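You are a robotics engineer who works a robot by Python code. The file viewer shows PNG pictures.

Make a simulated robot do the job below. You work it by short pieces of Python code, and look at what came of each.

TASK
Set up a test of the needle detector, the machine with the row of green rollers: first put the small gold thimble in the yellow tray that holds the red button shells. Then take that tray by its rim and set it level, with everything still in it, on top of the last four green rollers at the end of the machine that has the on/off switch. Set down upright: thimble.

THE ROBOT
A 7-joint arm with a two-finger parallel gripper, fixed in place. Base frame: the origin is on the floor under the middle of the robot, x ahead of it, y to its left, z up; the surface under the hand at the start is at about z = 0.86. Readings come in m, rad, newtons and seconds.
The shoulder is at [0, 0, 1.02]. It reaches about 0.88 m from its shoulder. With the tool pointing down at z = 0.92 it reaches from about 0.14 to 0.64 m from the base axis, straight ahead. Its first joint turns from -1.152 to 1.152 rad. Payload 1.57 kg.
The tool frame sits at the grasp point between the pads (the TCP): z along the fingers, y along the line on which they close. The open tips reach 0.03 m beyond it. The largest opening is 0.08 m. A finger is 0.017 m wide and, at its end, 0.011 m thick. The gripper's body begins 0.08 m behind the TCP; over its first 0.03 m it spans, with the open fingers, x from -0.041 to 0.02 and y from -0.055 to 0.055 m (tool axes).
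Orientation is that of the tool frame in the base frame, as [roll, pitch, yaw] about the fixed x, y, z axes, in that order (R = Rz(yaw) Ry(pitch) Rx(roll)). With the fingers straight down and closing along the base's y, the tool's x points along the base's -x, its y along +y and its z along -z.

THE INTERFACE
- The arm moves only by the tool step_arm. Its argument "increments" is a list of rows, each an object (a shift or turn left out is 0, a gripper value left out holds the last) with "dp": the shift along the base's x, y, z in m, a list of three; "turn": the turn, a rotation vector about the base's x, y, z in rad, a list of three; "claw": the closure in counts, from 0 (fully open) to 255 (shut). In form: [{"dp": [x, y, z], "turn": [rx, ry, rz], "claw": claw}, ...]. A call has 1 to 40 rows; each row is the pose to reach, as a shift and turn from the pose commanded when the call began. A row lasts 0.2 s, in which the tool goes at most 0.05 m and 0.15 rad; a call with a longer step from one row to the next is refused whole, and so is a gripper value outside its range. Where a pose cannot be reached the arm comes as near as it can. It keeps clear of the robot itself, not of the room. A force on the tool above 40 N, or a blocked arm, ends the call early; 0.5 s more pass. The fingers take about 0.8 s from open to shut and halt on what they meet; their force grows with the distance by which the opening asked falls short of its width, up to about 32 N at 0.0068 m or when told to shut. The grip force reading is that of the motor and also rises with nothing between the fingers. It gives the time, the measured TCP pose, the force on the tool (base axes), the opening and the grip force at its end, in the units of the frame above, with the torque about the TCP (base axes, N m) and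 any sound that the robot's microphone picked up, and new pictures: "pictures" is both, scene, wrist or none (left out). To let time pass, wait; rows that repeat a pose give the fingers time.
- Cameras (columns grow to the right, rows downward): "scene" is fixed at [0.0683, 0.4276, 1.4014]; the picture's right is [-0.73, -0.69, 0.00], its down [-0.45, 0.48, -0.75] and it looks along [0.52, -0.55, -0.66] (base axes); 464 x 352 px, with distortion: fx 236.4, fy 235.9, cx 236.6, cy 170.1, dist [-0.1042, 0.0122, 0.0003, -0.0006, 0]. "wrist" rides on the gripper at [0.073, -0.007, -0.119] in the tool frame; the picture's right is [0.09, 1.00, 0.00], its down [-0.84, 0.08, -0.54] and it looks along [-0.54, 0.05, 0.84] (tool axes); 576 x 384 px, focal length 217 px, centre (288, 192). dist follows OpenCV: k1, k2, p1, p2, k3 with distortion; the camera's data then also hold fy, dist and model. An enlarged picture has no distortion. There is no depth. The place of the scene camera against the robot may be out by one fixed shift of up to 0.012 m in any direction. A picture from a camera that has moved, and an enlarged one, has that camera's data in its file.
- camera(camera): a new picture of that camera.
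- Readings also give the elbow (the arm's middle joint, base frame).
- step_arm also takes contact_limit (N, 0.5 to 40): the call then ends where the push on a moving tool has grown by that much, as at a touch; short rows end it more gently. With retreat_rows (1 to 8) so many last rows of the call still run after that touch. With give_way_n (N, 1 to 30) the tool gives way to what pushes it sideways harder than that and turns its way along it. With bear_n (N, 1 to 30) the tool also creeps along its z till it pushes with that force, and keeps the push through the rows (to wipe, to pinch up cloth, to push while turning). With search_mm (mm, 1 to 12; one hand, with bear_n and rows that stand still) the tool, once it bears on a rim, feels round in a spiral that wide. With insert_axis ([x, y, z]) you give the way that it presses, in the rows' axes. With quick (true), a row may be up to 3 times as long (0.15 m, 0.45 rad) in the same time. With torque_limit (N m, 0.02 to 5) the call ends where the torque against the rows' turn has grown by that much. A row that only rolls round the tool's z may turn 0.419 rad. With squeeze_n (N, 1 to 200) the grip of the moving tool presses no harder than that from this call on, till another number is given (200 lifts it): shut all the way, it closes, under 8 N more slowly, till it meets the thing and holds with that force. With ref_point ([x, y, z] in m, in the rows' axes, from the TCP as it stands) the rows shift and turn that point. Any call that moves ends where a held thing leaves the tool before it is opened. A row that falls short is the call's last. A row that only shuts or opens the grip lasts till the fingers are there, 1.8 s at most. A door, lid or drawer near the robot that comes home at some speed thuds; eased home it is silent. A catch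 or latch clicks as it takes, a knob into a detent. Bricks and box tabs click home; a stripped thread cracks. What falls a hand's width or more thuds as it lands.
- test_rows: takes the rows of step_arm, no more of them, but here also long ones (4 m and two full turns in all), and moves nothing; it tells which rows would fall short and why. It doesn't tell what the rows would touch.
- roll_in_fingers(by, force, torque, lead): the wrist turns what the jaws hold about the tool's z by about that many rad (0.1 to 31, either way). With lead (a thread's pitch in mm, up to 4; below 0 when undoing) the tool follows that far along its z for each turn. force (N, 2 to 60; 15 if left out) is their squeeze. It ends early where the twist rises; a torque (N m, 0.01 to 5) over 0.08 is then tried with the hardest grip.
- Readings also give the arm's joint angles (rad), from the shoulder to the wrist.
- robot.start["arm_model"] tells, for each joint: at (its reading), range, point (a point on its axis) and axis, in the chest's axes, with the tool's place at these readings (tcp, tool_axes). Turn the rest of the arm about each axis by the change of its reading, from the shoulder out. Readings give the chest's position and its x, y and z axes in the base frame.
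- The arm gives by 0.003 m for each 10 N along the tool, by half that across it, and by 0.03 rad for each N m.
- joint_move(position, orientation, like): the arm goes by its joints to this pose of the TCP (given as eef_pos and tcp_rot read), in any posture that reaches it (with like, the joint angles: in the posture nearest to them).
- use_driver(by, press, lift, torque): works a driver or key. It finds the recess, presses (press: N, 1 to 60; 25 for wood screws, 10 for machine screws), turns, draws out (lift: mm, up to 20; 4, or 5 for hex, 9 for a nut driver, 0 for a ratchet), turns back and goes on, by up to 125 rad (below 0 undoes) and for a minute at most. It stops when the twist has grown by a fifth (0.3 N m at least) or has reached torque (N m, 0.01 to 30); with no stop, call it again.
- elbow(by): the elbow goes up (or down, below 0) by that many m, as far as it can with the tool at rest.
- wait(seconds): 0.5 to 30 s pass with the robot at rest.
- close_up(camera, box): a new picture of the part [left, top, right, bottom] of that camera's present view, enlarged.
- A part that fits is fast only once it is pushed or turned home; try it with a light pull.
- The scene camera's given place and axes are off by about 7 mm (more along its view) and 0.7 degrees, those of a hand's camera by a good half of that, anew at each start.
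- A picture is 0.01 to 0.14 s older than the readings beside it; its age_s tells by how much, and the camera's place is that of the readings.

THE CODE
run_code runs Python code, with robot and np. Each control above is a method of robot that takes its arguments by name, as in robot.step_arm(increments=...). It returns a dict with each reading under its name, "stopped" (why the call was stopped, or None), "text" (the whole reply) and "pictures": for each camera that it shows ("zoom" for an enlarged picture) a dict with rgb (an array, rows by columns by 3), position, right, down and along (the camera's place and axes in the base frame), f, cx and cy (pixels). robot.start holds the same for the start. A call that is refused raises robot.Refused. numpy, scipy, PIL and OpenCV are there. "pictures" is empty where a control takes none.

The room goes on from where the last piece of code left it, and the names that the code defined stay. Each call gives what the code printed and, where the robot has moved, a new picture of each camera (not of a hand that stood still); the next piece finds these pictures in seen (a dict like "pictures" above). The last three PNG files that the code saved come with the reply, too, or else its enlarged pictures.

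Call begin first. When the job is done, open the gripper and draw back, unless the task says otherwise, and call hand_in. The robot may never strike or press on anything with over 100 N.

Request:
begin()

```text
The code runs in /workdir/runs/start0.
t: 0.0
eef_pos: [0.3366, -0.3046, 1.1354]
tcp_rot: [3.141, 0.001, -3.141]
force: [-0.1, 0.1, 0.6]
ft_torque: [-0.02, 0.01, 0.0]
grip_width: 0.0799
grip_force: 0.0
joint angles: [0.737, 0.326, 0.101, 1.229, 0.0, 1.485, -0.737]
elbow: [0.1187, -0.1086, 1.351]
chest position: [0.0, -0.0004, 1.0207]
chest axes: [[1.0, 0.0, 0.0], [0.0, 1.0, 0.0], [0.0, 0.0, 1.0]]
at 0 s; pictures: scene, wrist
```

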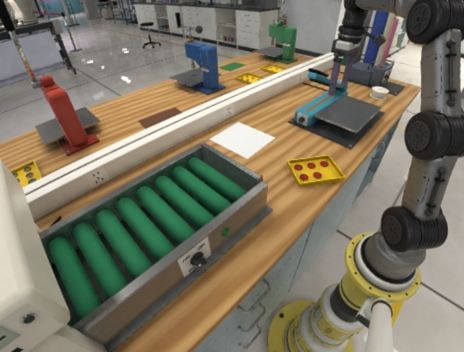

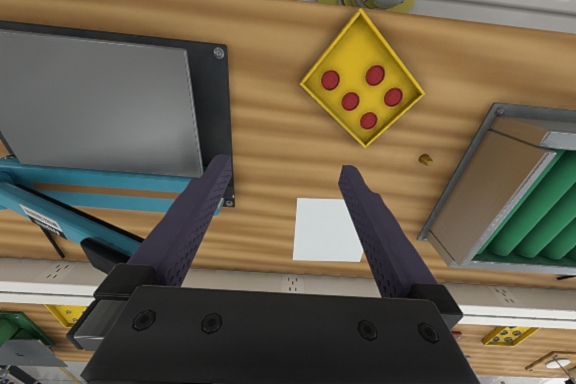

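```python
import numpy as np, cv2
from PIL import Image
print(robot.start.keys())
print(robot.start['arm_model'])
for k,v in robot.start['pictures'].items():
    print(k,{a:b for a,b in v.items() if a!='rgb'})
def save(p,name,s=1):
    im=Image.fromarray(p['rgb'])
    if s!=1: im=im.resize((int(im.width*s),int(im.height*s)),Image.LANCZOS)
    im.save(name)
r=robot.close_up(camera='wrist',box=[290,0,470,180]); z1=r['pictures']['zoom']; save(z1,'a.png'); print({a:b for a,b in z1.items() if a!='rgb'}, z1['rgb'].shape)
r=robot.close_up(camera='scene',box=[140,110,360,290]); save(r['pictures']['zoom'],'b.png')
save(robot.start['pictures']['scene'],'c.png',2.5)
```

```text
dict_keys(['stopped', 'text', 't', 'eef_pos', 'tcp_rot', 'force', 'ft_torque', 'grip_width', 'grip_force', 'joint angles', 'elbow', 'chest position', 'chest axes', 'pictures', 'arm_model'])
{'at': [0.73601, 0.32585, 0.1014, 1.22854, 0.00017, 1.48545, -0.73601], 'range': [[-1.11701, 1.11701], [-1.46608, 2.05949], [-0.45379, 1.65806], [0.03491, 2.56563], [-2.86234, 2.86234], [-2.00713, 2.00713], [-3.00197, 3.00197]], 'point': [[0.0, 0.0, -0.118], [0.0, 0.0, 0.0], [0.0439, -0.0397, 0.1751], [0.12, -0.1086, 0.3314], [0.1904, -0.1724, 0.352], [0.3362, -0.3045, 0.3353], [0.3363, -0.3045, 0.2693]], 'axis': [[0.0, 0.0, -1.0], [0.6713, 0.7412, 0.0], [0.6713, 0.7412, 0.0], [0.6713, 0.7412, 0.0], [0.7385, -0.6689, -0.085], [0.6713, 0.7412, 0.0001], [0.0003, -0.0001, -1.0]], 'slides': [False, False, False, False, False, False, False], 'tcp': [0.3363, -0.3045, 0.1143], 'tool_axes': [[-1.0, 0.0, -0.0003], [0.0, 1.0, -0.0001], [0.0003, -0.0001, -1.0]]}
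scene {'position': array([0.0683, 0.4276, 1.4014]), 'right': array([-0.7274, -0.6862,  0.    ]), 'down': array([-0.4508,  0.4779, -0.7539]), 'along': array([ 0.5173, -0.5484, -0.657 ]), 'f': 236.4, 'cx': 236.6, 'cy': 170.1, 'fy': 235.9, 'dist': array([-0.1042,  0.0122,  0.0003, -0.0006,  0.    ]), 'model': 'radial', 'age_s': 0.015}
wrist {'position': array([ 0.2623, -0.3112,  1.2521]), 'right': array([-9.360e-02,  9.956e-01,  2.000e-04]), 'down': array([0.8361, 0.0785, 0.5428]), 'along': array([ 0.5405,  0.051 , -0.8398]), 'f': 216.9, 'cx': 288.0, 'cy': 192.0, 'age_s': 0.041}
{'position': array([ 0.2623, -0.3112,  1.2521]), 'right': array([-9.360e-02,  9.956e-01,  2.000e-04]), 'down': array([0.8361, 0.0785, 0.5428]), 'along': array([ 0.5405,  0.051 , -0.8398]), 'f': 462.7, 'cx': 91.7, 'cy': 409.6, 'age_s': 0.041} (384, 576, 3)
at 0 s; pictures: a.png, b.png, c.png
```

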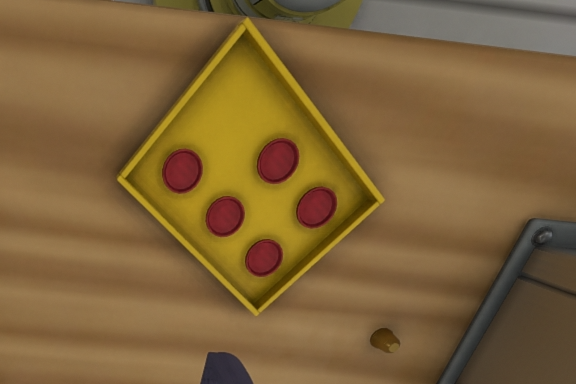

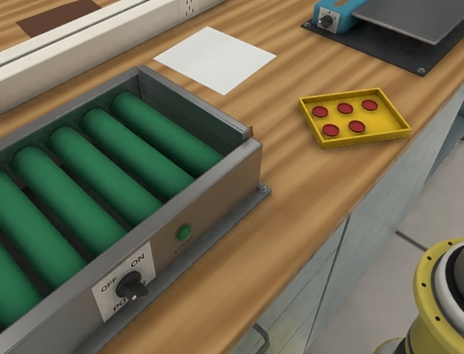

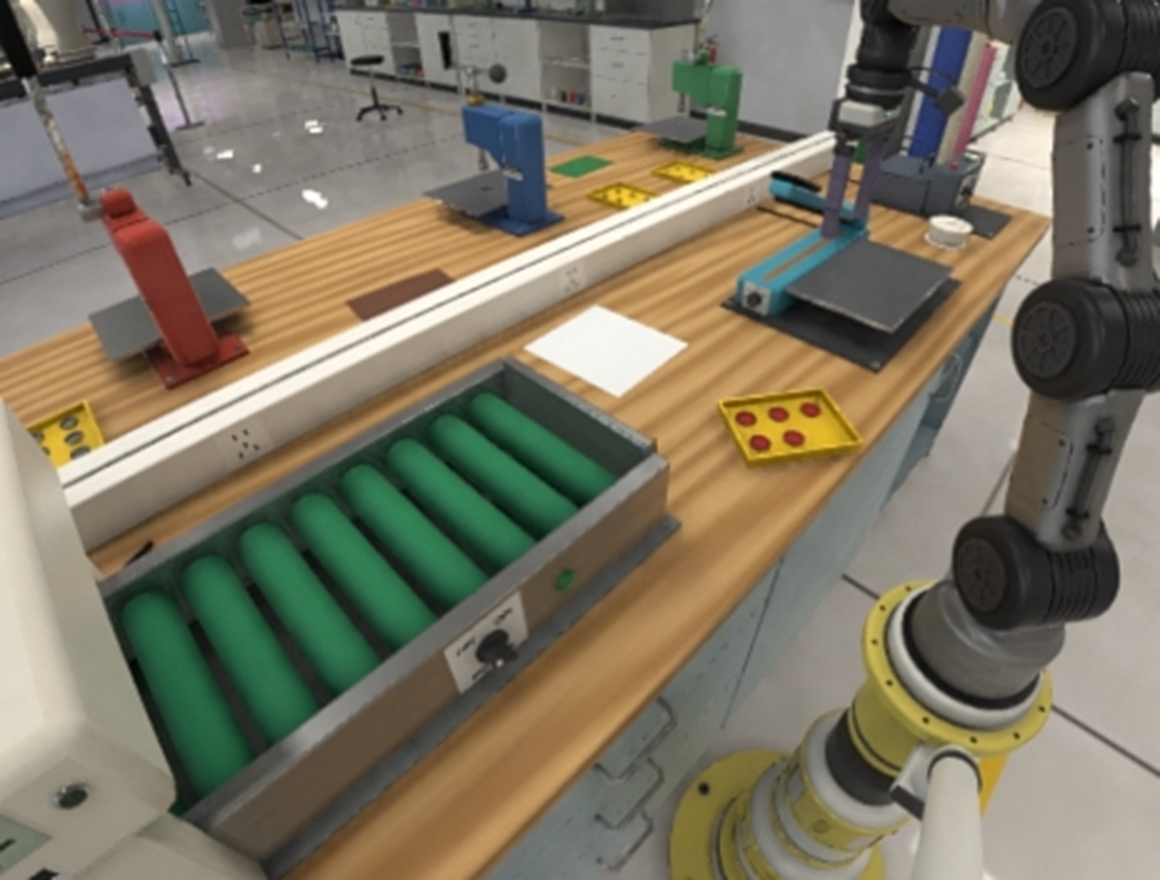

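```python
from scipy.spatial.transform import Rotation as Rot
np.set_printoptions(precision=4,suppress=True)
def ray(p,u,v):
    if 'dist' in p and p.get('dist') is not None:
        K=np.array([[p['f'],0,p['cx']],[0,p.get('fy',p['f']),p['cy']],[0,0,1]])
        x,y=cv2.undistortPoints(np.array([[[u,v]]],float),K,np.array(p['dist'])).ravel()
    else:
        x,y=(u-p['cx'])/p['f'],(v-p['cy'])/p.get('fy',p['f'])
    d=p['right']*x+p['down']*y+p['along']
    return np.array(p['position']),d/np.linalg.norm(d)
def onz(p,u,v,z):
    o,d=ray(p,u,v); return o+d*(z-o[2])/d[2]
def tri(*obs):
    A=np.zeros((3,3));b=np.zeros(3);rs=[]
    for p,u,v in obs:
        o,d=ray(p,u,v);M=np.eye(3)-np.outer(d,d);A+=M;b+=M@o;rs.append((o,M))
    x=np.linalg.solve(A,b)
    return x,np.array([np.linalg.norm(M@(x-o)) for o,M in rs])
def proj(p,X):
    d=np.array(X)-p['position'];x,y=d@p['right']/(d@p['along']),d@p['down']/(d@p['along'])
    if p.get('dist') is not None:
        k=p['dist'];r2=x*x+y*y;s=1+k[0]*r2+k[1]*r2*r2;x,y=x*s,y*s
    return np.array([p['cx']+p['f']*x,p['cy']+p.get('fy',p['f'])*y])
S0=robot.start['pictures']['scene'];W0=robot.start['pictures']['wrist'];Z0=z1;ZS0=r['pictures']['zoom']
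for n,a,b in [('near',(246,18),(411,131)),('-y',(118,179),(386,88)),('far',(257,315),(299,98)),('+y',(384,200),(322,144))]:
    print(n,tri((Z0,*a),(ZS0,*b)),onz(Z0,*a,0.88))
print('thimble',onz(Z0,380,338,0.86),onz(Z0,393,346,0.88),tri((Z0,393,346),(ZS0,250,127)))
print('paper',tri((W0,297,198),(S0,274,138)),tri((W0,293,260),(S0,239,122)))
for n,uv in [('fr',(265,185)),('bk',(202,144)),('frl',(75,330)),('bkl',(42,233))]:
    for z in (0.92,0.94,0.96): print(n,z,onz(S0,*uv,z))
```

```text
near (array([ 0.1982, -0.2225,  0.8809]), array([0.0076, 0.0076])) [ 0.2055 -0.2205  0.88  ]
-y (array([ 0.2873, -0.2918,  0.8939]), array([0.0134, 0.0134])) [ 0.302  -0.2883  0.88  ]
far (array([ 0.386 , -0.1629,  0.8873]), array([0.0051, 0.0051])) [ 0.3939 -0.1583  0.88  ]
+y (array([ 0.292 , -0.0923,  0.8803]), array([0.0056, 0.0056])) [ 0.2975 -0.0903  0.88  ]
thimble [ 0.4121 -0.0314  0.86  ] [ 0.4107 -0.031   0.88  ] (array([ 0.4028, -0.0382,  0.8864]), array([0.0051, 0.0051]))
paper (array([ 0.5172, -0.268 ,  0.8701]), array([0.0036, 0.0036])) (array([ 0.702 , -0.2567,  0.8784]), array([0.0045, 0.0045]))
fr 0.92 [0.3424 0.0172 0.92  ]
fr 0.94 [0.331  0.0343 0.94  ]
fr 0.96 [0.3196 0.0513 0.96  ]
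bk 0.92 [0.6344 0.0072 0.92  ]
bk 0.94 [0.6109 0.0246 0.94  ]
bk 0.96 [0.5874 0.0421 0.96  ]
frl 0.92 [0.3551 0.5588 0.92  ]
frl 0.94 [0.3432 0.5534 0.94  ]
frl 0.96 [0.3313 0.5479 0.96  ]
bkl 0.92 [0.639  0.5402 0.92  ]
bkl 0.94 [0.6153 0.5355 0.94  ]
bkl 0.96 [0.5916 0.5308 0.96  ]
at 0 s; pictures: none, as the robot has not moved
```

```python
last=robot.start
def Rm(rpy): return Rot.from_euler('xyz',rpy)
def Rdown(yaw=0): return Rot.from_euler('z',yaw)*Rot.from_matrix(np.diag([-1.,1,-1]))
def rows_to(pos,R=None,step=0.03,astep=0.1,claw=None,hold=1):
    p0=np.array(last['eef_pos']);R0=Rm(last['tcp_rot'])
    dp=np.array(pos,float)-p0
    rv=(R*R0.inv()).as_rotvec() if R is not None else np.zeros(3)
    n=int(max(1,np.ceil(np.linalg.norm(dp)/step),np.ceil(np.linalg.norm(rv)/astep)))
    rows=[]
    for i in list(range(1,n+1))+[n]*hold:
        d={'dp':(dp*i/n).tolist(),'turn':(rv*i/n).tolist()}
        if claw is not None:d['claw']=claw
        rows.append(d)
    return rows
def show(r):
    print({k:(np.round(r[k],4).tolist() if r.get(k) is not None and not isinstance(r[k],str) else r.get(k)) for k in ['stopped','eef_pos','tcp_rot','force','ft_torque','grip_width','grip_force','joint angles']})
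    for l in r['text'].split('\n'):
        if 'sound' in l.lower() or 'short' in l.lower() or 'heard' in l.lower(): print('  !!',l)
def go(pos,R=None,step=0.03,astep=0.1,claw=None,hold=1,quiet=False,**kw):
    global last
    last=robot.step_arm(increments=rows_to(pos,R,step,astep,claw,hold),**kw)
    if not quiet: show(last)
    return last
def cam(c='wrist'): return robot.camera(camera=c)['pictures'][c]
def zoom(box,c='wrist'): return robot.close_up(camera=c,box=[int(b) for b in box])['pictures']['zoom']
def zoom_at(X,w=100,c='wrist',p=None):
    p=p or cam(c);u,v=proj(p,X);H,W=p['rgb'].shape[:2];h=w*H/W
    l=np.clip(u-w/2,0,W-w);t=np.clip(v-h/2,0,H-h)
    return zoom([l,t,l+w,t+h],c)
go([0.30,-0.12,1.135],Rdown(0))
print(last['text'])
W1=cam()
Z1=zoom_at([0.3,-0.19,0.87],240,p=W1);save(Z1,'a.png',2)
Z1t=zoom_at([0.41,-0.031,0.87],96,p=W1);save(Z1t,'b.png')
```

```text
{'stopped': None, 'eef_pos': [0.3006, -0.1199, 1.134], 'tcp_rot': [-3.139, 0.0, -3.141], 'force': [0.4, 0.2, 0.8], 'ft_torque': [-0.01, 0.04, 0.01], 'grip_width': 0.0799, 'grip_force': 0.0, 'joint angles': [0.379, -0.086, 0.192, 1.662, -0.002, 1.37, -0.377]}
t: 1.9
eef_pos: [0.3006, -0.1199, 1.134]
tcp_rot: [-3.139, 0.0, -3.141]
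force: [0.4, 0.2, 0.8]
ft_torque: [-0.01, 0.04, 0.01]
grip_width: 0.0799
grip_force: 0.0
joint angles: [0.379, -0.086, 0.192, 1.662, -0.002, 1.37, -0.377]
elbow: [0.0294, -0.0135, 1.3842]
joints allow a turn about the tool's z of: [3.316, -2.618]
chest position: [0.0, -0.0004, 1.0207]
chest axes: [[1.0, 0.0, 0.0], [0.0, 1.0, 0.0], [0.0, 0.0, 1.0]]
at 2 s; pictures: scene, wrist, a.png, b.png
```

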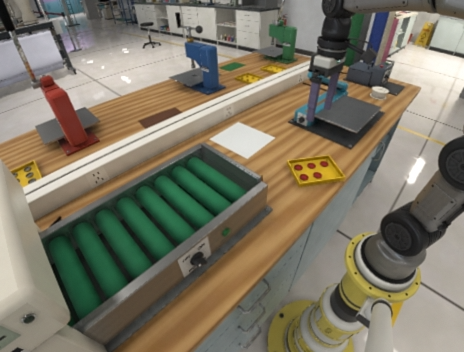

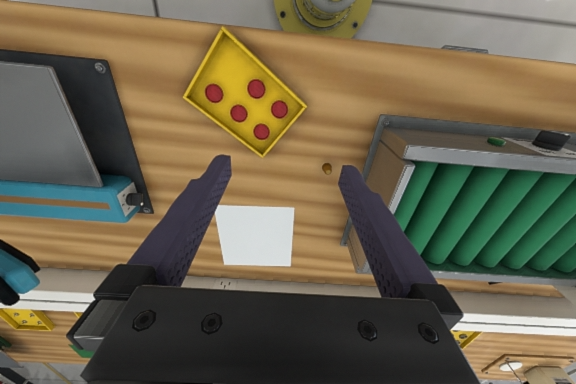

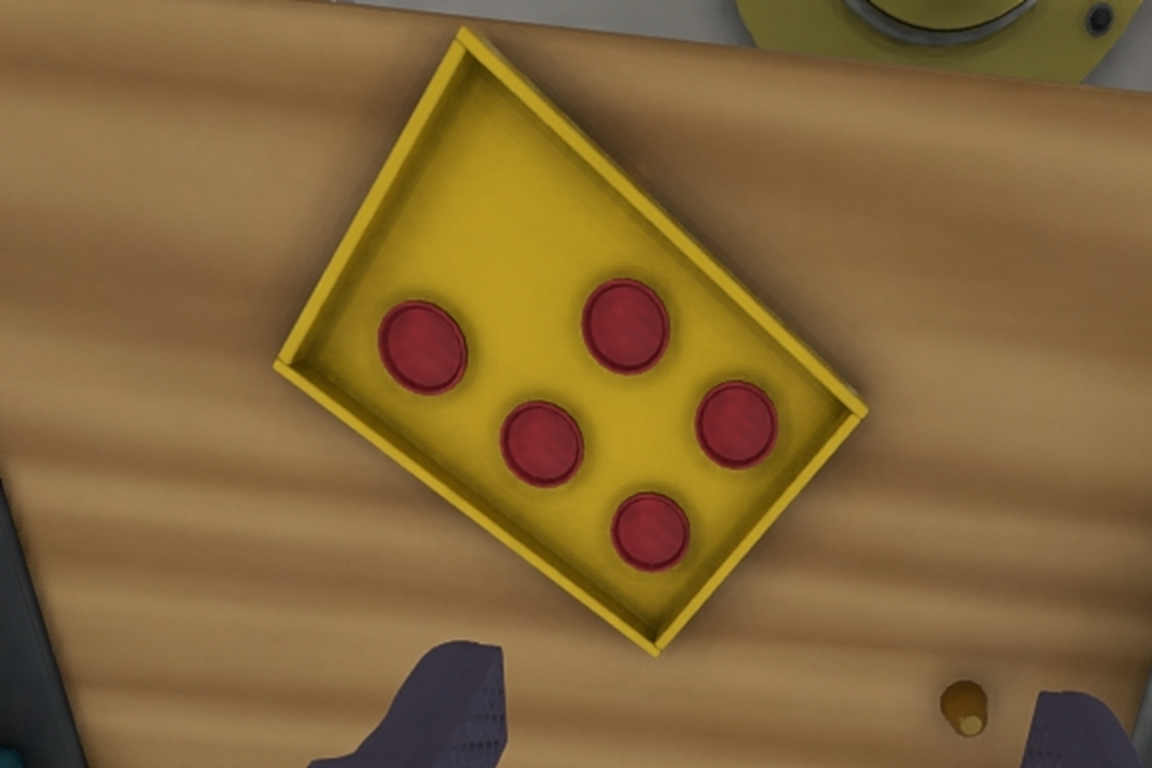

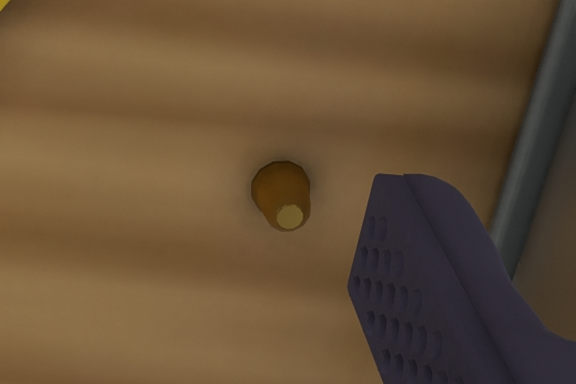

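```python
C=[]
for n,a,b in [('near',(246,17),(463/2,26/2)),('-y',(117,179),(274/2,365/2)),('far',(257,316),(657/2,656/2)),('+y',(384,200),(868/2,411/2))]:
    x=tri((Z0,*a),(Z1,*b));C.append(x[0]);print(n,x)
C=np.array(C);print([np.linalg.norm(C[i]-C[i-1]) for i in range(4)])
print('thimble top',tri((Z0,393,347),(Z1t,289.5,216.5)))
print('thimble base',tri((Z0,382,339),(Z1t,281,189)))
print('paper',tri((W0,297,198),(W1,217,205)),tri((W0,293,260),(W1,223,264)))
go([0.33,0.12,1.16],Rdown(0))
W2=cam();save(W2,'a.png',2)
```

```text
near (array([ 0.2039, -0.2204,  0.8784]), array([0.0008, 0.0008]))
-y (array([ 0.3011, -0.2892,  0.8806]), array([0.0009, 0.0009]))
far (array([ 0.3937, -0.1587,  0.8811]), array([0.0006, 0.0006]))
+y (array([ 0.2971, -0.0896,  0.8786]), array([0.0005, 0.0005]))
[np.float64(0.16060901451941717), np.float64(0.11908959344812302), np.float64(0.15996203051033137), np.float64(0.11875564473962233)]
thimble top (array([ 0.4106, -0.0324,  0.8825]), array([0., 0.]))
thimble base (array([ 0.4106, -0.0324,  0.8642]), array([0.0006, 0.0006]))
paper (array([ 0.5377, -0.2647,  0.8464]), array([0.0001, 0.0001])) (array([ 0.7124, -0.2558,  0.8744]), array([0.0009, 0.0009]))
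{'stopped': None, 'eef_pos': [0.3293, 0.1219, 1.161], 'tcp_rot': [-3.141, 0.0, -3.141], 'force': [0.4, -0.7, -0.4], 'ft_torque': [-0.01, 0.0, 0.0], 'grip_width': 0.0799, 'grip_force': 0.1, 'joint angles': [-0.351, 0.003, 0.154, 1.518, -0.002, 1.468, 0.353]}
at 4 s; pictures: scene, wrist, a.png
```

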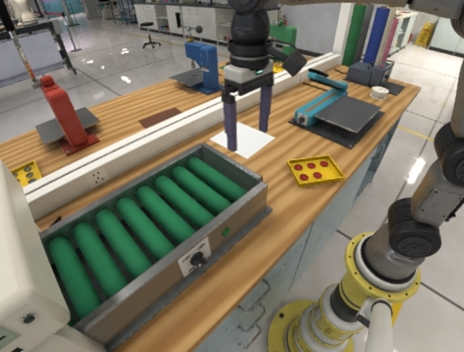

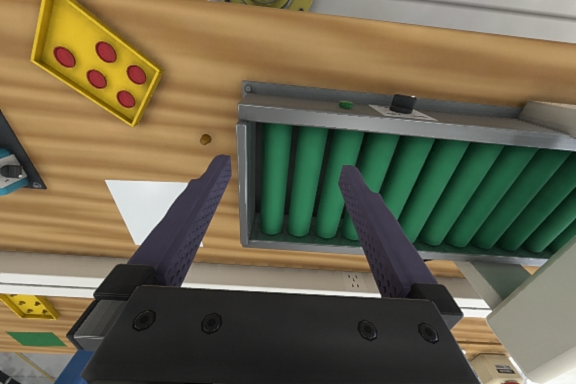

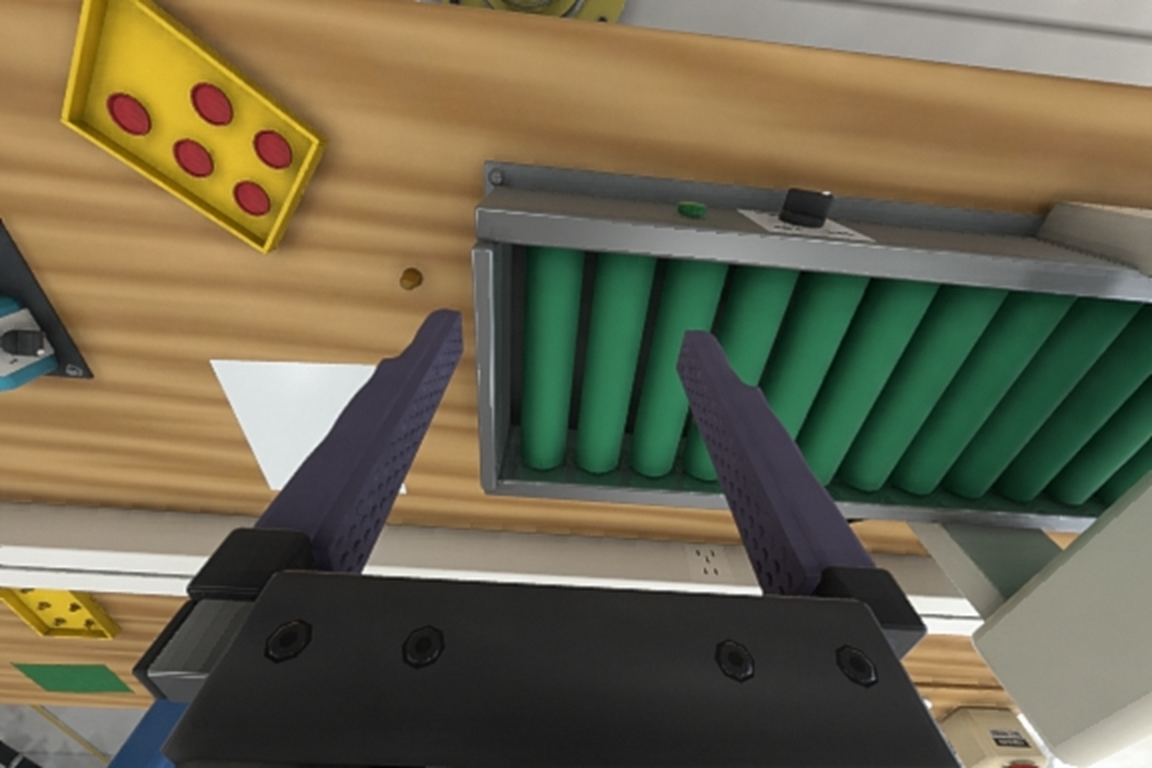

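```python
Z2=zoom([220,70,460,270]);save(Z2,'a.png',2)
go([0.36,0.27,1.16],Rdown(0))
W3=cam();save(W3,'c.png',2)
Z3=zoom([100,50,400,270]);save(Z3,'b.png',2)
```

```text
{'stopped': None, 'eef_pos': [0.3602, 0.2707, 1.1589], 'tcp_rot': [-3.141, 0.0, -3.141], 'force': [-0.4, -0.9, 0.2], 'ft_torque': [0.03, 0.0, 0.01], 'grip_width': 0.0799, 'grip_force': 0.1, 'joint angles': [-0.644, 0.325, 0.089, 1.164, -0.002, 1.566, 0.644]}
at 6 s; pictures: scene, wrist, a.png, c.png, b.png
```

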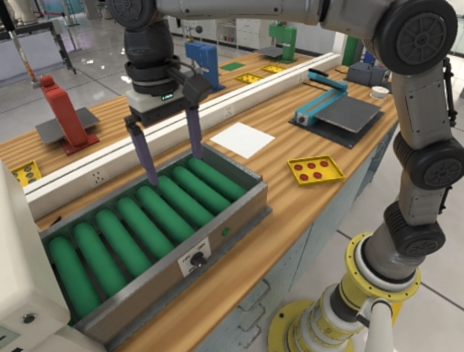

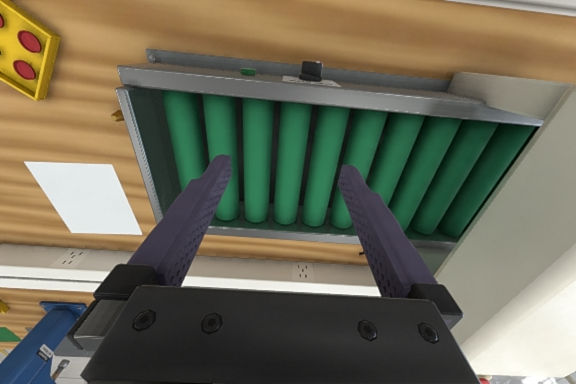

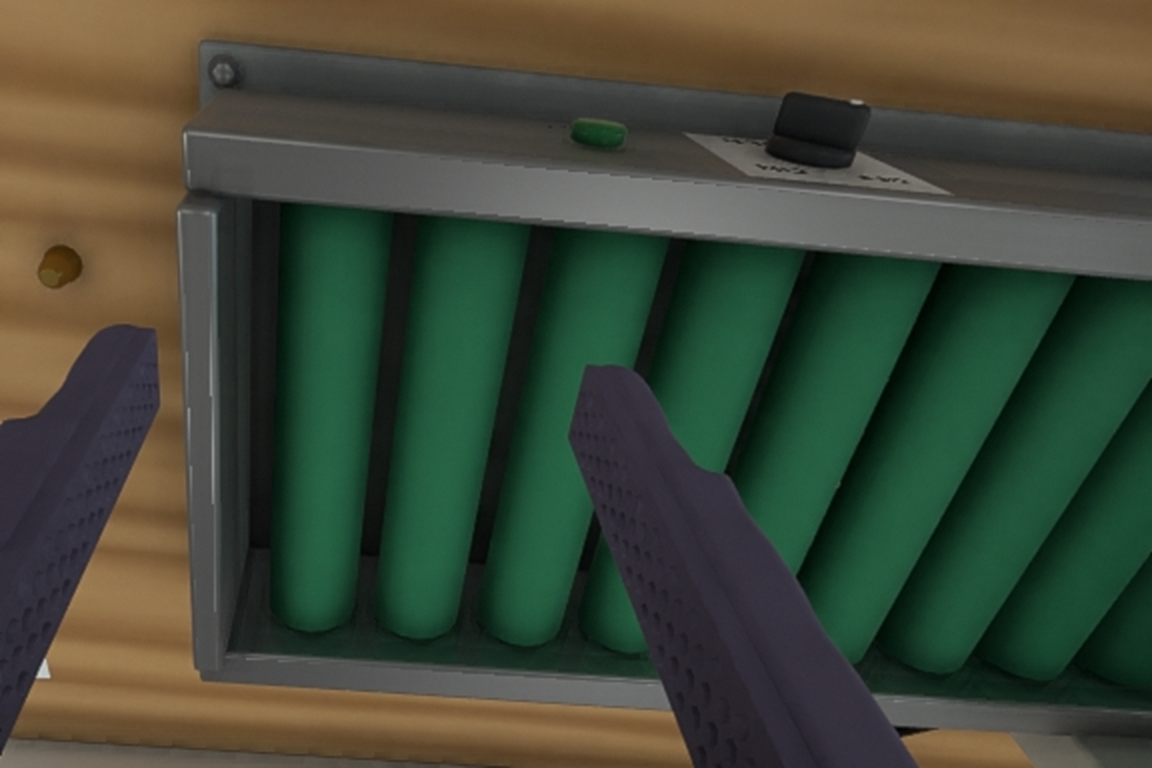

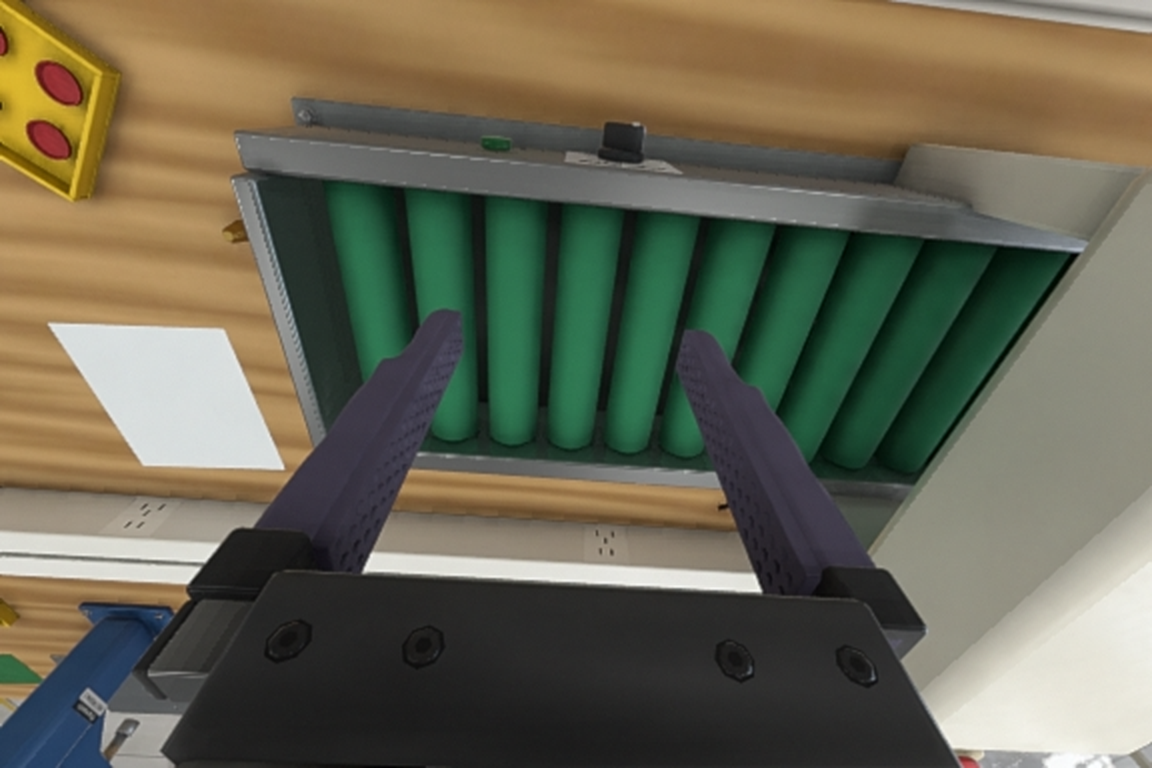

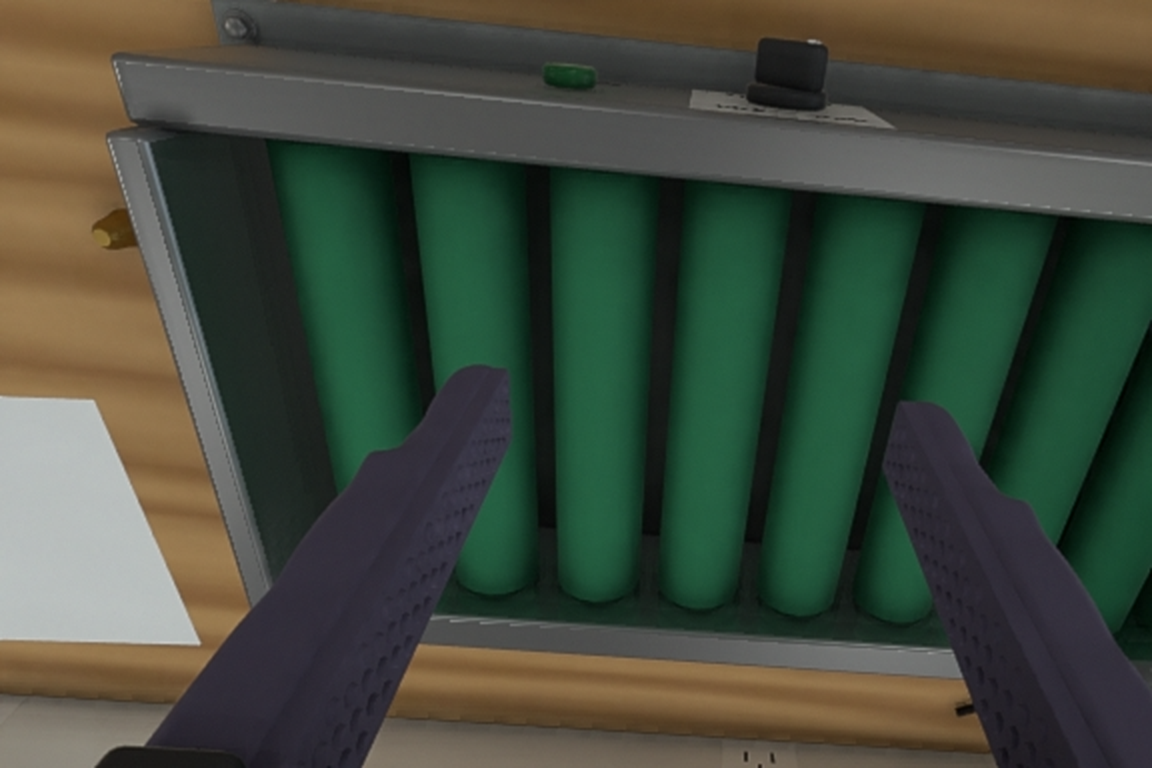

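```python
h=lambda *a:tuple(x/2 for x in a)
print('front rail outer corner',tri((Z2,*h(185,131)),(Z3,*h(114,57))))
print('front rail inner corner',tri((Z2,*h(188,189)),(Z3,*h(130,120))))
print('end wall corner',tri((Z2,*h(179,208)),(Z3,*h(108,137))))
print('bolt',tri((Z2,*h(224,72)),(Z3,*h(235,26))))
print('knob dot',tri((Z2,*h(857,102)),(Z3,*h(814,42))))
print('thimble top',tri((Z2,*h(51,276)),(Z3,*h(102,238))), tri((Z0,393,347),(Z1t,289.5,216.5),(Z2,*h(51,276)),(Z3,*h(102,238))))
print('roller2 far top',tri((Z2,*h(418,638)),(Z3,*h(495,595))))
print('roller3 far top',tri((Z2,*h(521,646)),(Z3,*h(597,602))))
for z in (0.95,0.96,0.97):
    print(z,'far rail inner',onz(Z2,*h(226,654),z),onz(Z2,*h(650,682),z),onz(Z3,*h(440,617),z),onz(Z3,*h(940,648),z))
    print(z,'near rail inner',onz(Z2,*h(250,198),z),onz(Z2,*h(1140,278),z),onz(Z3,*h(270,139),z),onz(Z3,*h(1140,222),z))
    print(z,'end wall inner',onz(Z2,*h(217,212),z),onz(Z2,*h(218,660),z),onz(Z3,*h(150,145),z),onz(Z3,*h(270,580),z))
# rollers: silhouette edges -> tangent lines in yz plane
def edge(p,uv):
    o,d=ray(p,*h(*uv));d2=d[1:]/np.linalg.norm(d[1:]);return o[1:],np.array([-d2[1],d2[0]])
E={1:[(Z2,(281,260),-1),(Z2,(387,260),1),(Z3,(281,200),-1),(Z3,(397,200),1)],
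2:[(Z2,(412,260),-1),(Z2,(524,260),1),(Z3,(415,200),-1),(Z3,(526,200),1)],
3:[(Z2,(550,260),-1),(Z2,(664,260),1),(Z3,(551,200),-1),(Z3,(658,200),1)],
4:[(Z2,(682,260),-1),(Z2,(803,260),1),(Z3,(683,210),-1),(Z3,(789,210),1)],
5:[(Z2,(812,270),-1),(Z2,(938,270),1),(Z3,(815,220),-1),(Z3,(920,220),1)]}
for k,e in E.items():
    A=[];b=[]
    for p,uv,s in e:
        o,n=edge(p,uv);A.append([n[0],n[1],s]);b.append(n@o)
    print(k,np.linalg.lstsq(np.array(A),np.array(b),rcond=None)[0])
```

```text
front rail outer corner (array([0.3192, 0.0509, 0.9654]), array([0.0003, 0.0003]))
front rail inner corner (array([0.3391, 0.0517, 0.9676]), array([0., 0.]))
end wall corner (array([0.3429, 0.0507, 0.9802]), array([0.0004, 0.0004]))
bolt (array([0.311 , 0.0516, 0.8803]), array([0.0003, 0.0003]))
knob dot (array([0.2923, 0.3048, 0.9283]), array([0.0004, 0.0004]))
thimble top (array([ 0.4083, -0.0311,  0.8905]), array([0.0006, 0.0006])) (array([ 0.4097, -0.0337,  0.8854]), array([0.0007, 0.0008, 0.0009, 0.0013]))
roller2 far top (array([0.5791, 0.1657, 0.9427]), array([0.0003, 0.0003]))
roller3 far top (array([0.5811, 0.2241, 0.9409]), array([0.0001, 0.0001]))
0.95 far rail inner [0.5933 0.0611 0.95  ] [0.5934 0.2985 0.95  ] [0.5927 0.1351 0.95  ] [0.5901 0.4285 0.95  ]
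0.95 near rail inner [0.3451 0.072  0.95  ] [0.3443 0.4348 0.95  ] [0.344  0.0929 0.95  ] [0.3429 0.4492 0.95  ]
0.95 end wall inner [0.3517 0.0592 0.95  ] [0.5984 0.0566 0.95  ] [0.3507 0.0448 0.95  ] [0.5737 0.0435 0.95  ]
0.96 far rail inner [0.583  0.0627 0.96  ] [0.5831 0.2928 0.96  ] [0.5833 0.139  0.96  ] [0.5808 0.4234 0.96  ]
0.96 near rail inner [0.3424 0.0733 0.96  ] [0.3416 0.425  0.96  ] [0.3422 0.098  0.96  ] [0.3411 0.4435 0.96  ]
0.96 end wall inner [0.3488 0.0609 0.96  ] [0.5879 0.0584 0.96  ] [0.3487 0.0514 0.96  ] [0.5649 0.0502 0.96  ]
0.97 far rail inner [0.5727 0.0643 0.97  ] [0.5728 0.2872 0.97  ] [0.574  0.1428 0.97  ] [0.5715 0.4184 0.97  ]
0.97 near rail inner [0.3396 0.0746 0.97  ] [0.3388 0.4153 0.97  ] [0.3404 0.1032 0.97  ] [0.3394 0.4378 0.97  ]
0.97 end wall inner [0.3458 0.0625 0.97  ] [0.5774 0.0601 0.97  ] [0.3467 0.058  0.97  ] [0.5561 0.0568 0.97  ]
1 [0.1056 0.9244 0.0232]
2 [0.1635 0.9241 0.0239]
3 [0.2229 0.9263 0.0234]
4 [0.2812 0.9263 0.0235]
5 [0.3403 0.9257 0.0229]
at 6 s; pictures: none, as the robot has not moved
```

```python
go([0.40,-0.033,1.14],Rdown(0))
go([0.40,-0.033,1.02],Rdown(0))
W4=cam();Z4=zoom_at([0.41,-0.033,0.87],96,p=W4);save(Z4,'a.png',2)
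Zs=zoom_at([0.41,-0.033,1.08],200,c='scene');save(Zs,'b.png',2)
Z4t=zoom([0,0,300,200]);save(Z4t,'c.png',2)
```

```text
{'stopped': None, 'eef_pos': [0.402, -0.0338, 1.1406], 'tcp_rot': [3.138, 0.001, 3.141], 'force': [0.7, -0.5, 0.1], 'ft_torque': [-0.02, 0.0, 0.0], 'grip_width': 0.0799, 'grip_force': 0.0, 'joint angles': [0.087, 0.143, 0.169, 1.386, 0.003, 1.443, -0.089]}
{'stopped': None, 'eef_pos': [0.3988, -0.0358, 1.0195], 'tcp_rot': [-3.142, 0.001, -3.141], 'force': [0.2, 0.1, -0.4], 'ft_torque': [0.02, 0.01, 0.01], 'grip_width': 0.0799, 'grip_force': 0.2, 'joint angles': [0.089, 0.12, 0.351, 1.602, 0.0, 1.066, -0.089]}
at 10 s; pictures: scene, wrist, a.png, b.png, c.png
```

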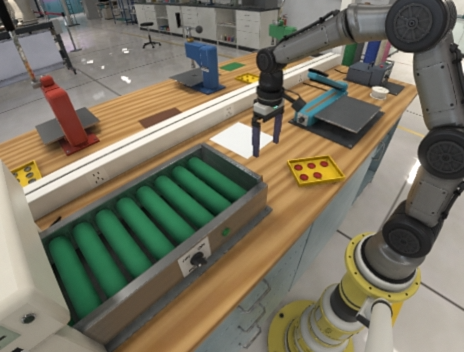

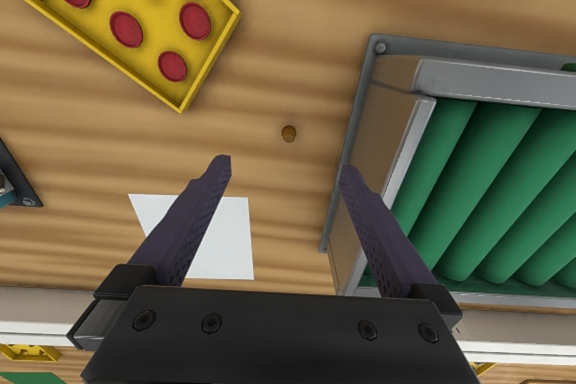

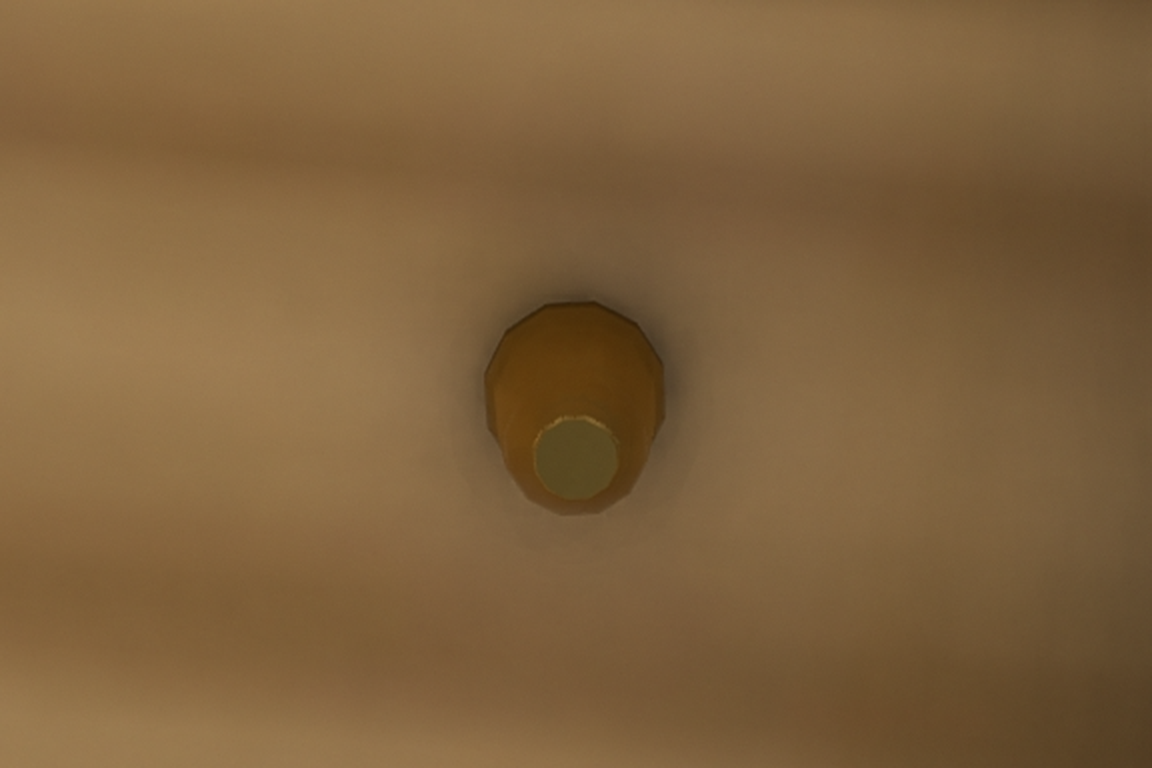

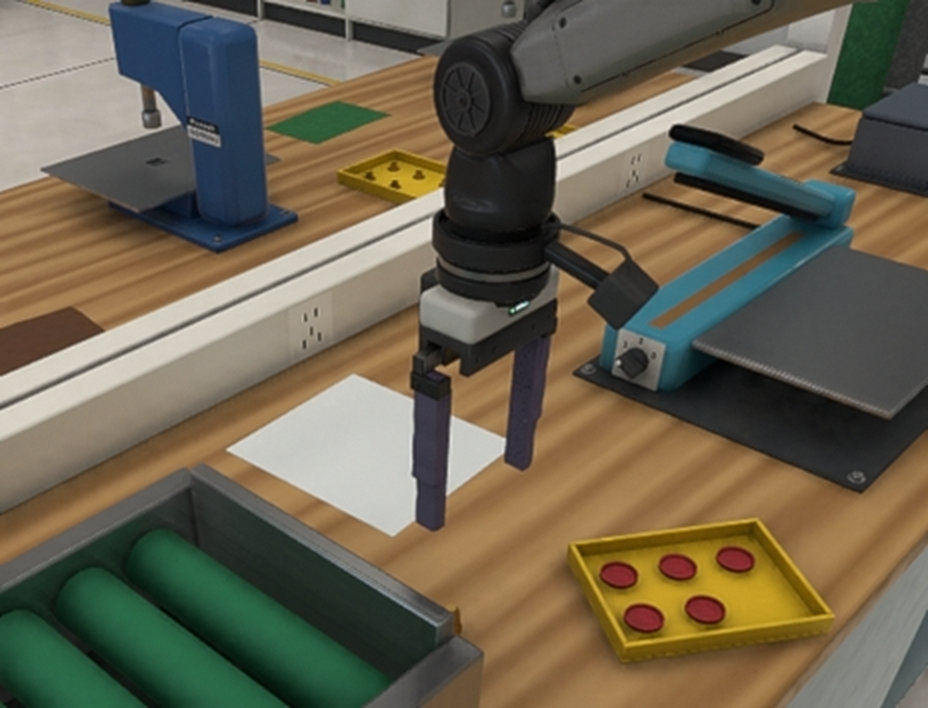

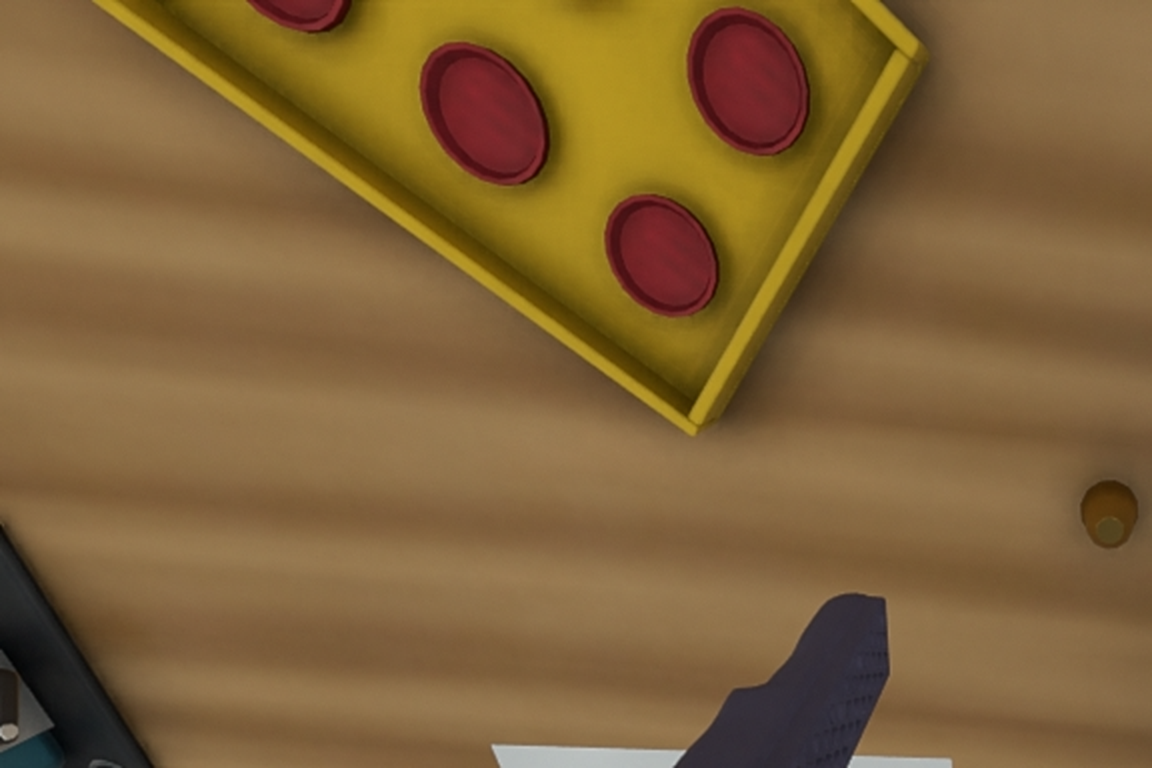

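```python
T0=np.array([0.41,-0.033,0.88])
go([0.39,-0.07,1.04],Rdown(1.3),claw=140)
W5=cam();Z5=zoom_at(T0,96,p=W5);save(Z5,'a.png',1)
go([0.37,-0.07,1.04],Rdown(0),quiet=True)
go([0.36,-0.09,1.04],Rdown(-1.3))
W6=cam();Z6=zoom_at(T0,96,p=W6);save(Z6,'b.png',1);save(W6,'c.png',2)
```

```text
{'stopped': None, 'eef_pos': [0.3877, -0.0692, 1.0391], 'tcp_rot': [3.137, -0.003, -1.847], 'force': [-0.4, 0.0, 0.4], 'ft_torque': [-0.01, -0.02, 0.02], 'grip_width': 0.0361, 'grip_force': 0.0, 'joint angles': [0.175, 0.098, 0.33, 1.59, -0.003, 1.126, -1.468]}
{'stopped': None, 'eef_pos': [0.3601, -0.0897, 1.0415], 'tcp_rot': [3.138, 0.01, 1.841], 'force': [0.3, -0.2, 1.2], 'ft_torque': [0.01, -0.04, 0.02], 'grip_width': 0.0361, 'grip_force': 0.0, 'joint angles': [0.243, 0.016, 0.356, 1.665, -0.005, 1.096, 1.061]}
at 19 s; pictures: scene, wrist, a.png, b.png, c.png
```

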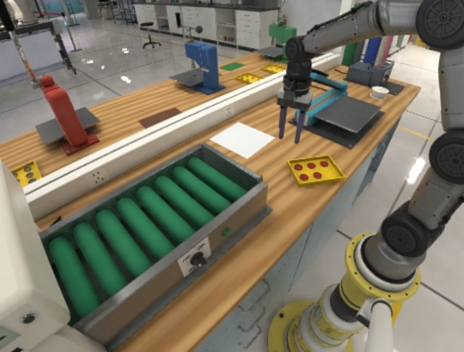

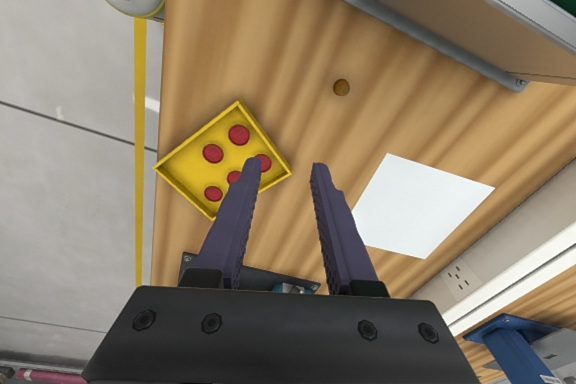

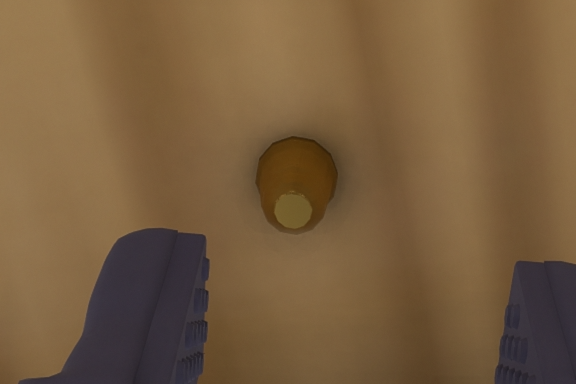

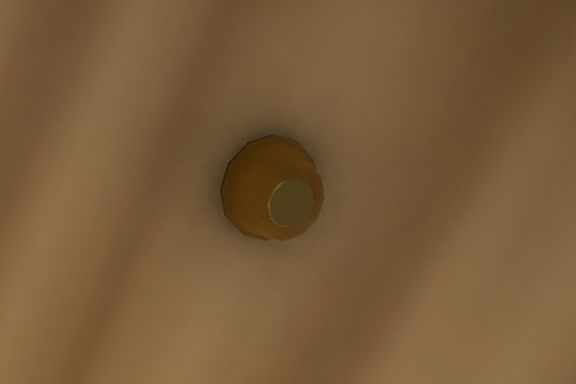

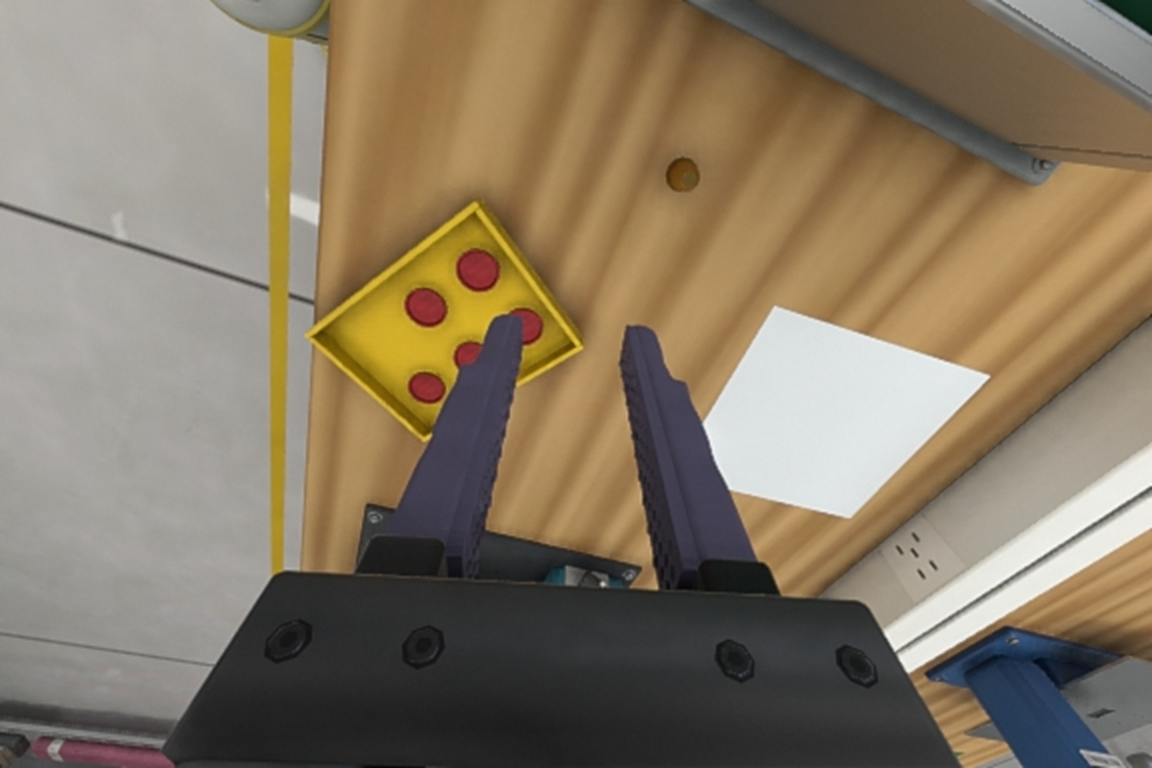

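```python
from scipy.optimize import least_squares
Z6t=zoom([140,90,320,230]);save(Z6t,'a.png',2)
def corr(p,c):
    R=np.stack([p['right'],p['down'],p['along']],1);R2=R@Rot.from_rotvec(c[3:]).as_matrix()
    q=dict(p);q['position']=p['position']+R@c[:3];q['right'],q['down'],q['along']=R2.T;return q
obs={'th':[(Z0,393,347),(Z1t,289.5,216.5),(Z2,*h(51,276)),(Z3,*h(102,238)),(Z4,*h(576,458)),(Z5,293,210.5),(Z6,290.5,203)],
'near':[(Z0,246,17),(Z1,*h(463,26)),(W6,*h(306,334))],
'-y':[(Z0,117,179),(Z1,*h(274,365)),(W2,*h(61,122))],
'far':[(Z0,257,316),(Z1,*h(657,656)),(Z4t,*h(695,436)),(W6,*h(583,348)),(W2,*h(267,252)),(W3,*h(74,201))],
'+y':[(Z0,384,200),(Z1,*h(868,411)),(Z4t,*h(925,52)),(W6,*h(477,200)),(W2,*h(324,142))]}
names=list(obs)
def res(x):
    c=x[:6];out=list(c[:3]/0.004*0.3)+list(c[3:]/0.007*0.3)
    for i,n in enumerate(names):
        X=x[6+3*i:9+3*i]
        for p,u,v in obs[n]:
            out+=list((proj(corr(p,c),X)-[u,v])*217/p['f']*(2 if n=='th' else 1))
    return np.array(out)
x0=np.concatenate([np.zeros(6)]+[tri(*obs[n])[0] for n in names])
s=least_squares(res,x0);CC=s.x[:6];print(CC,np.round(s.fun,1))
for i,n in enumerate(names):print(n,s.x[6+3*i:9+3*i],x0[6+3*i:9+3*i])
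# finger tips in tool frame (Z5)
R5=Rm([3.137,-0.003,-1.847]);p5=np.array([0.3877,-0.0692,1.0391])
for c in (np.zeros(6),CC):
  for uv in [(206,235),(517,262)]:
    o,d=ray(corr(Z5,c),*uv);o=R5.inv().apply(o-p5);d=R5.inv().apply(d);print(o+d*(0.03-o[2])/d[2])
```

```text
[ 0.0007 -0.0051 -0.0012 -0.0115  0.0014  0.0018] [ 0.  -0.4 -0.1 -0.5  0.1  0.1  0.4 -0.3 -0.6  0.1 -0.9  0.   1.  -0.5
  0.3 -0.9 -0.8  1.2  0.1  0.9  0.1 -0.9 -0.1  0.8  0.3  0.  -0.3 -0.4
  0.4  0.9 -0.1 -0.5 -0.  -0.5  0.1  0.3 -0.2 -0.6  0.4 -0.5 -0.7  0.7
  0.1  0.4 -0.5 -0.   0.3  0.6  0.4 -0.7  0.8  0.  -0.6 -0.2]
th [ 0.409  -0.0323  0.885 ] [ 0.4096 -0.0334  0.8862]
near [ 0.2032 -0.2191  0.877 ] [ 0.2037 -0.2203  0.8792]
-y [ 0.3009 -0.2881  0.878 ] [ 0.3015 -0.2892  0.8809]
far [ 0.3929 -0.1573  0.8808] [ 0.3934 -0.1588  0.8818]
+y [ 0.2973 -0.0875  0.8755] [ 0.2977 -0.0891  0.8769]
[ 0.0056 -0.0197  0.03  ]
[0.0057 0.0192 0.03  ]
[ 0.0094 -0.019   0.03  ]
[0.0094 0.0196 0.03  ]
at 19 s; pictures: a.png
```

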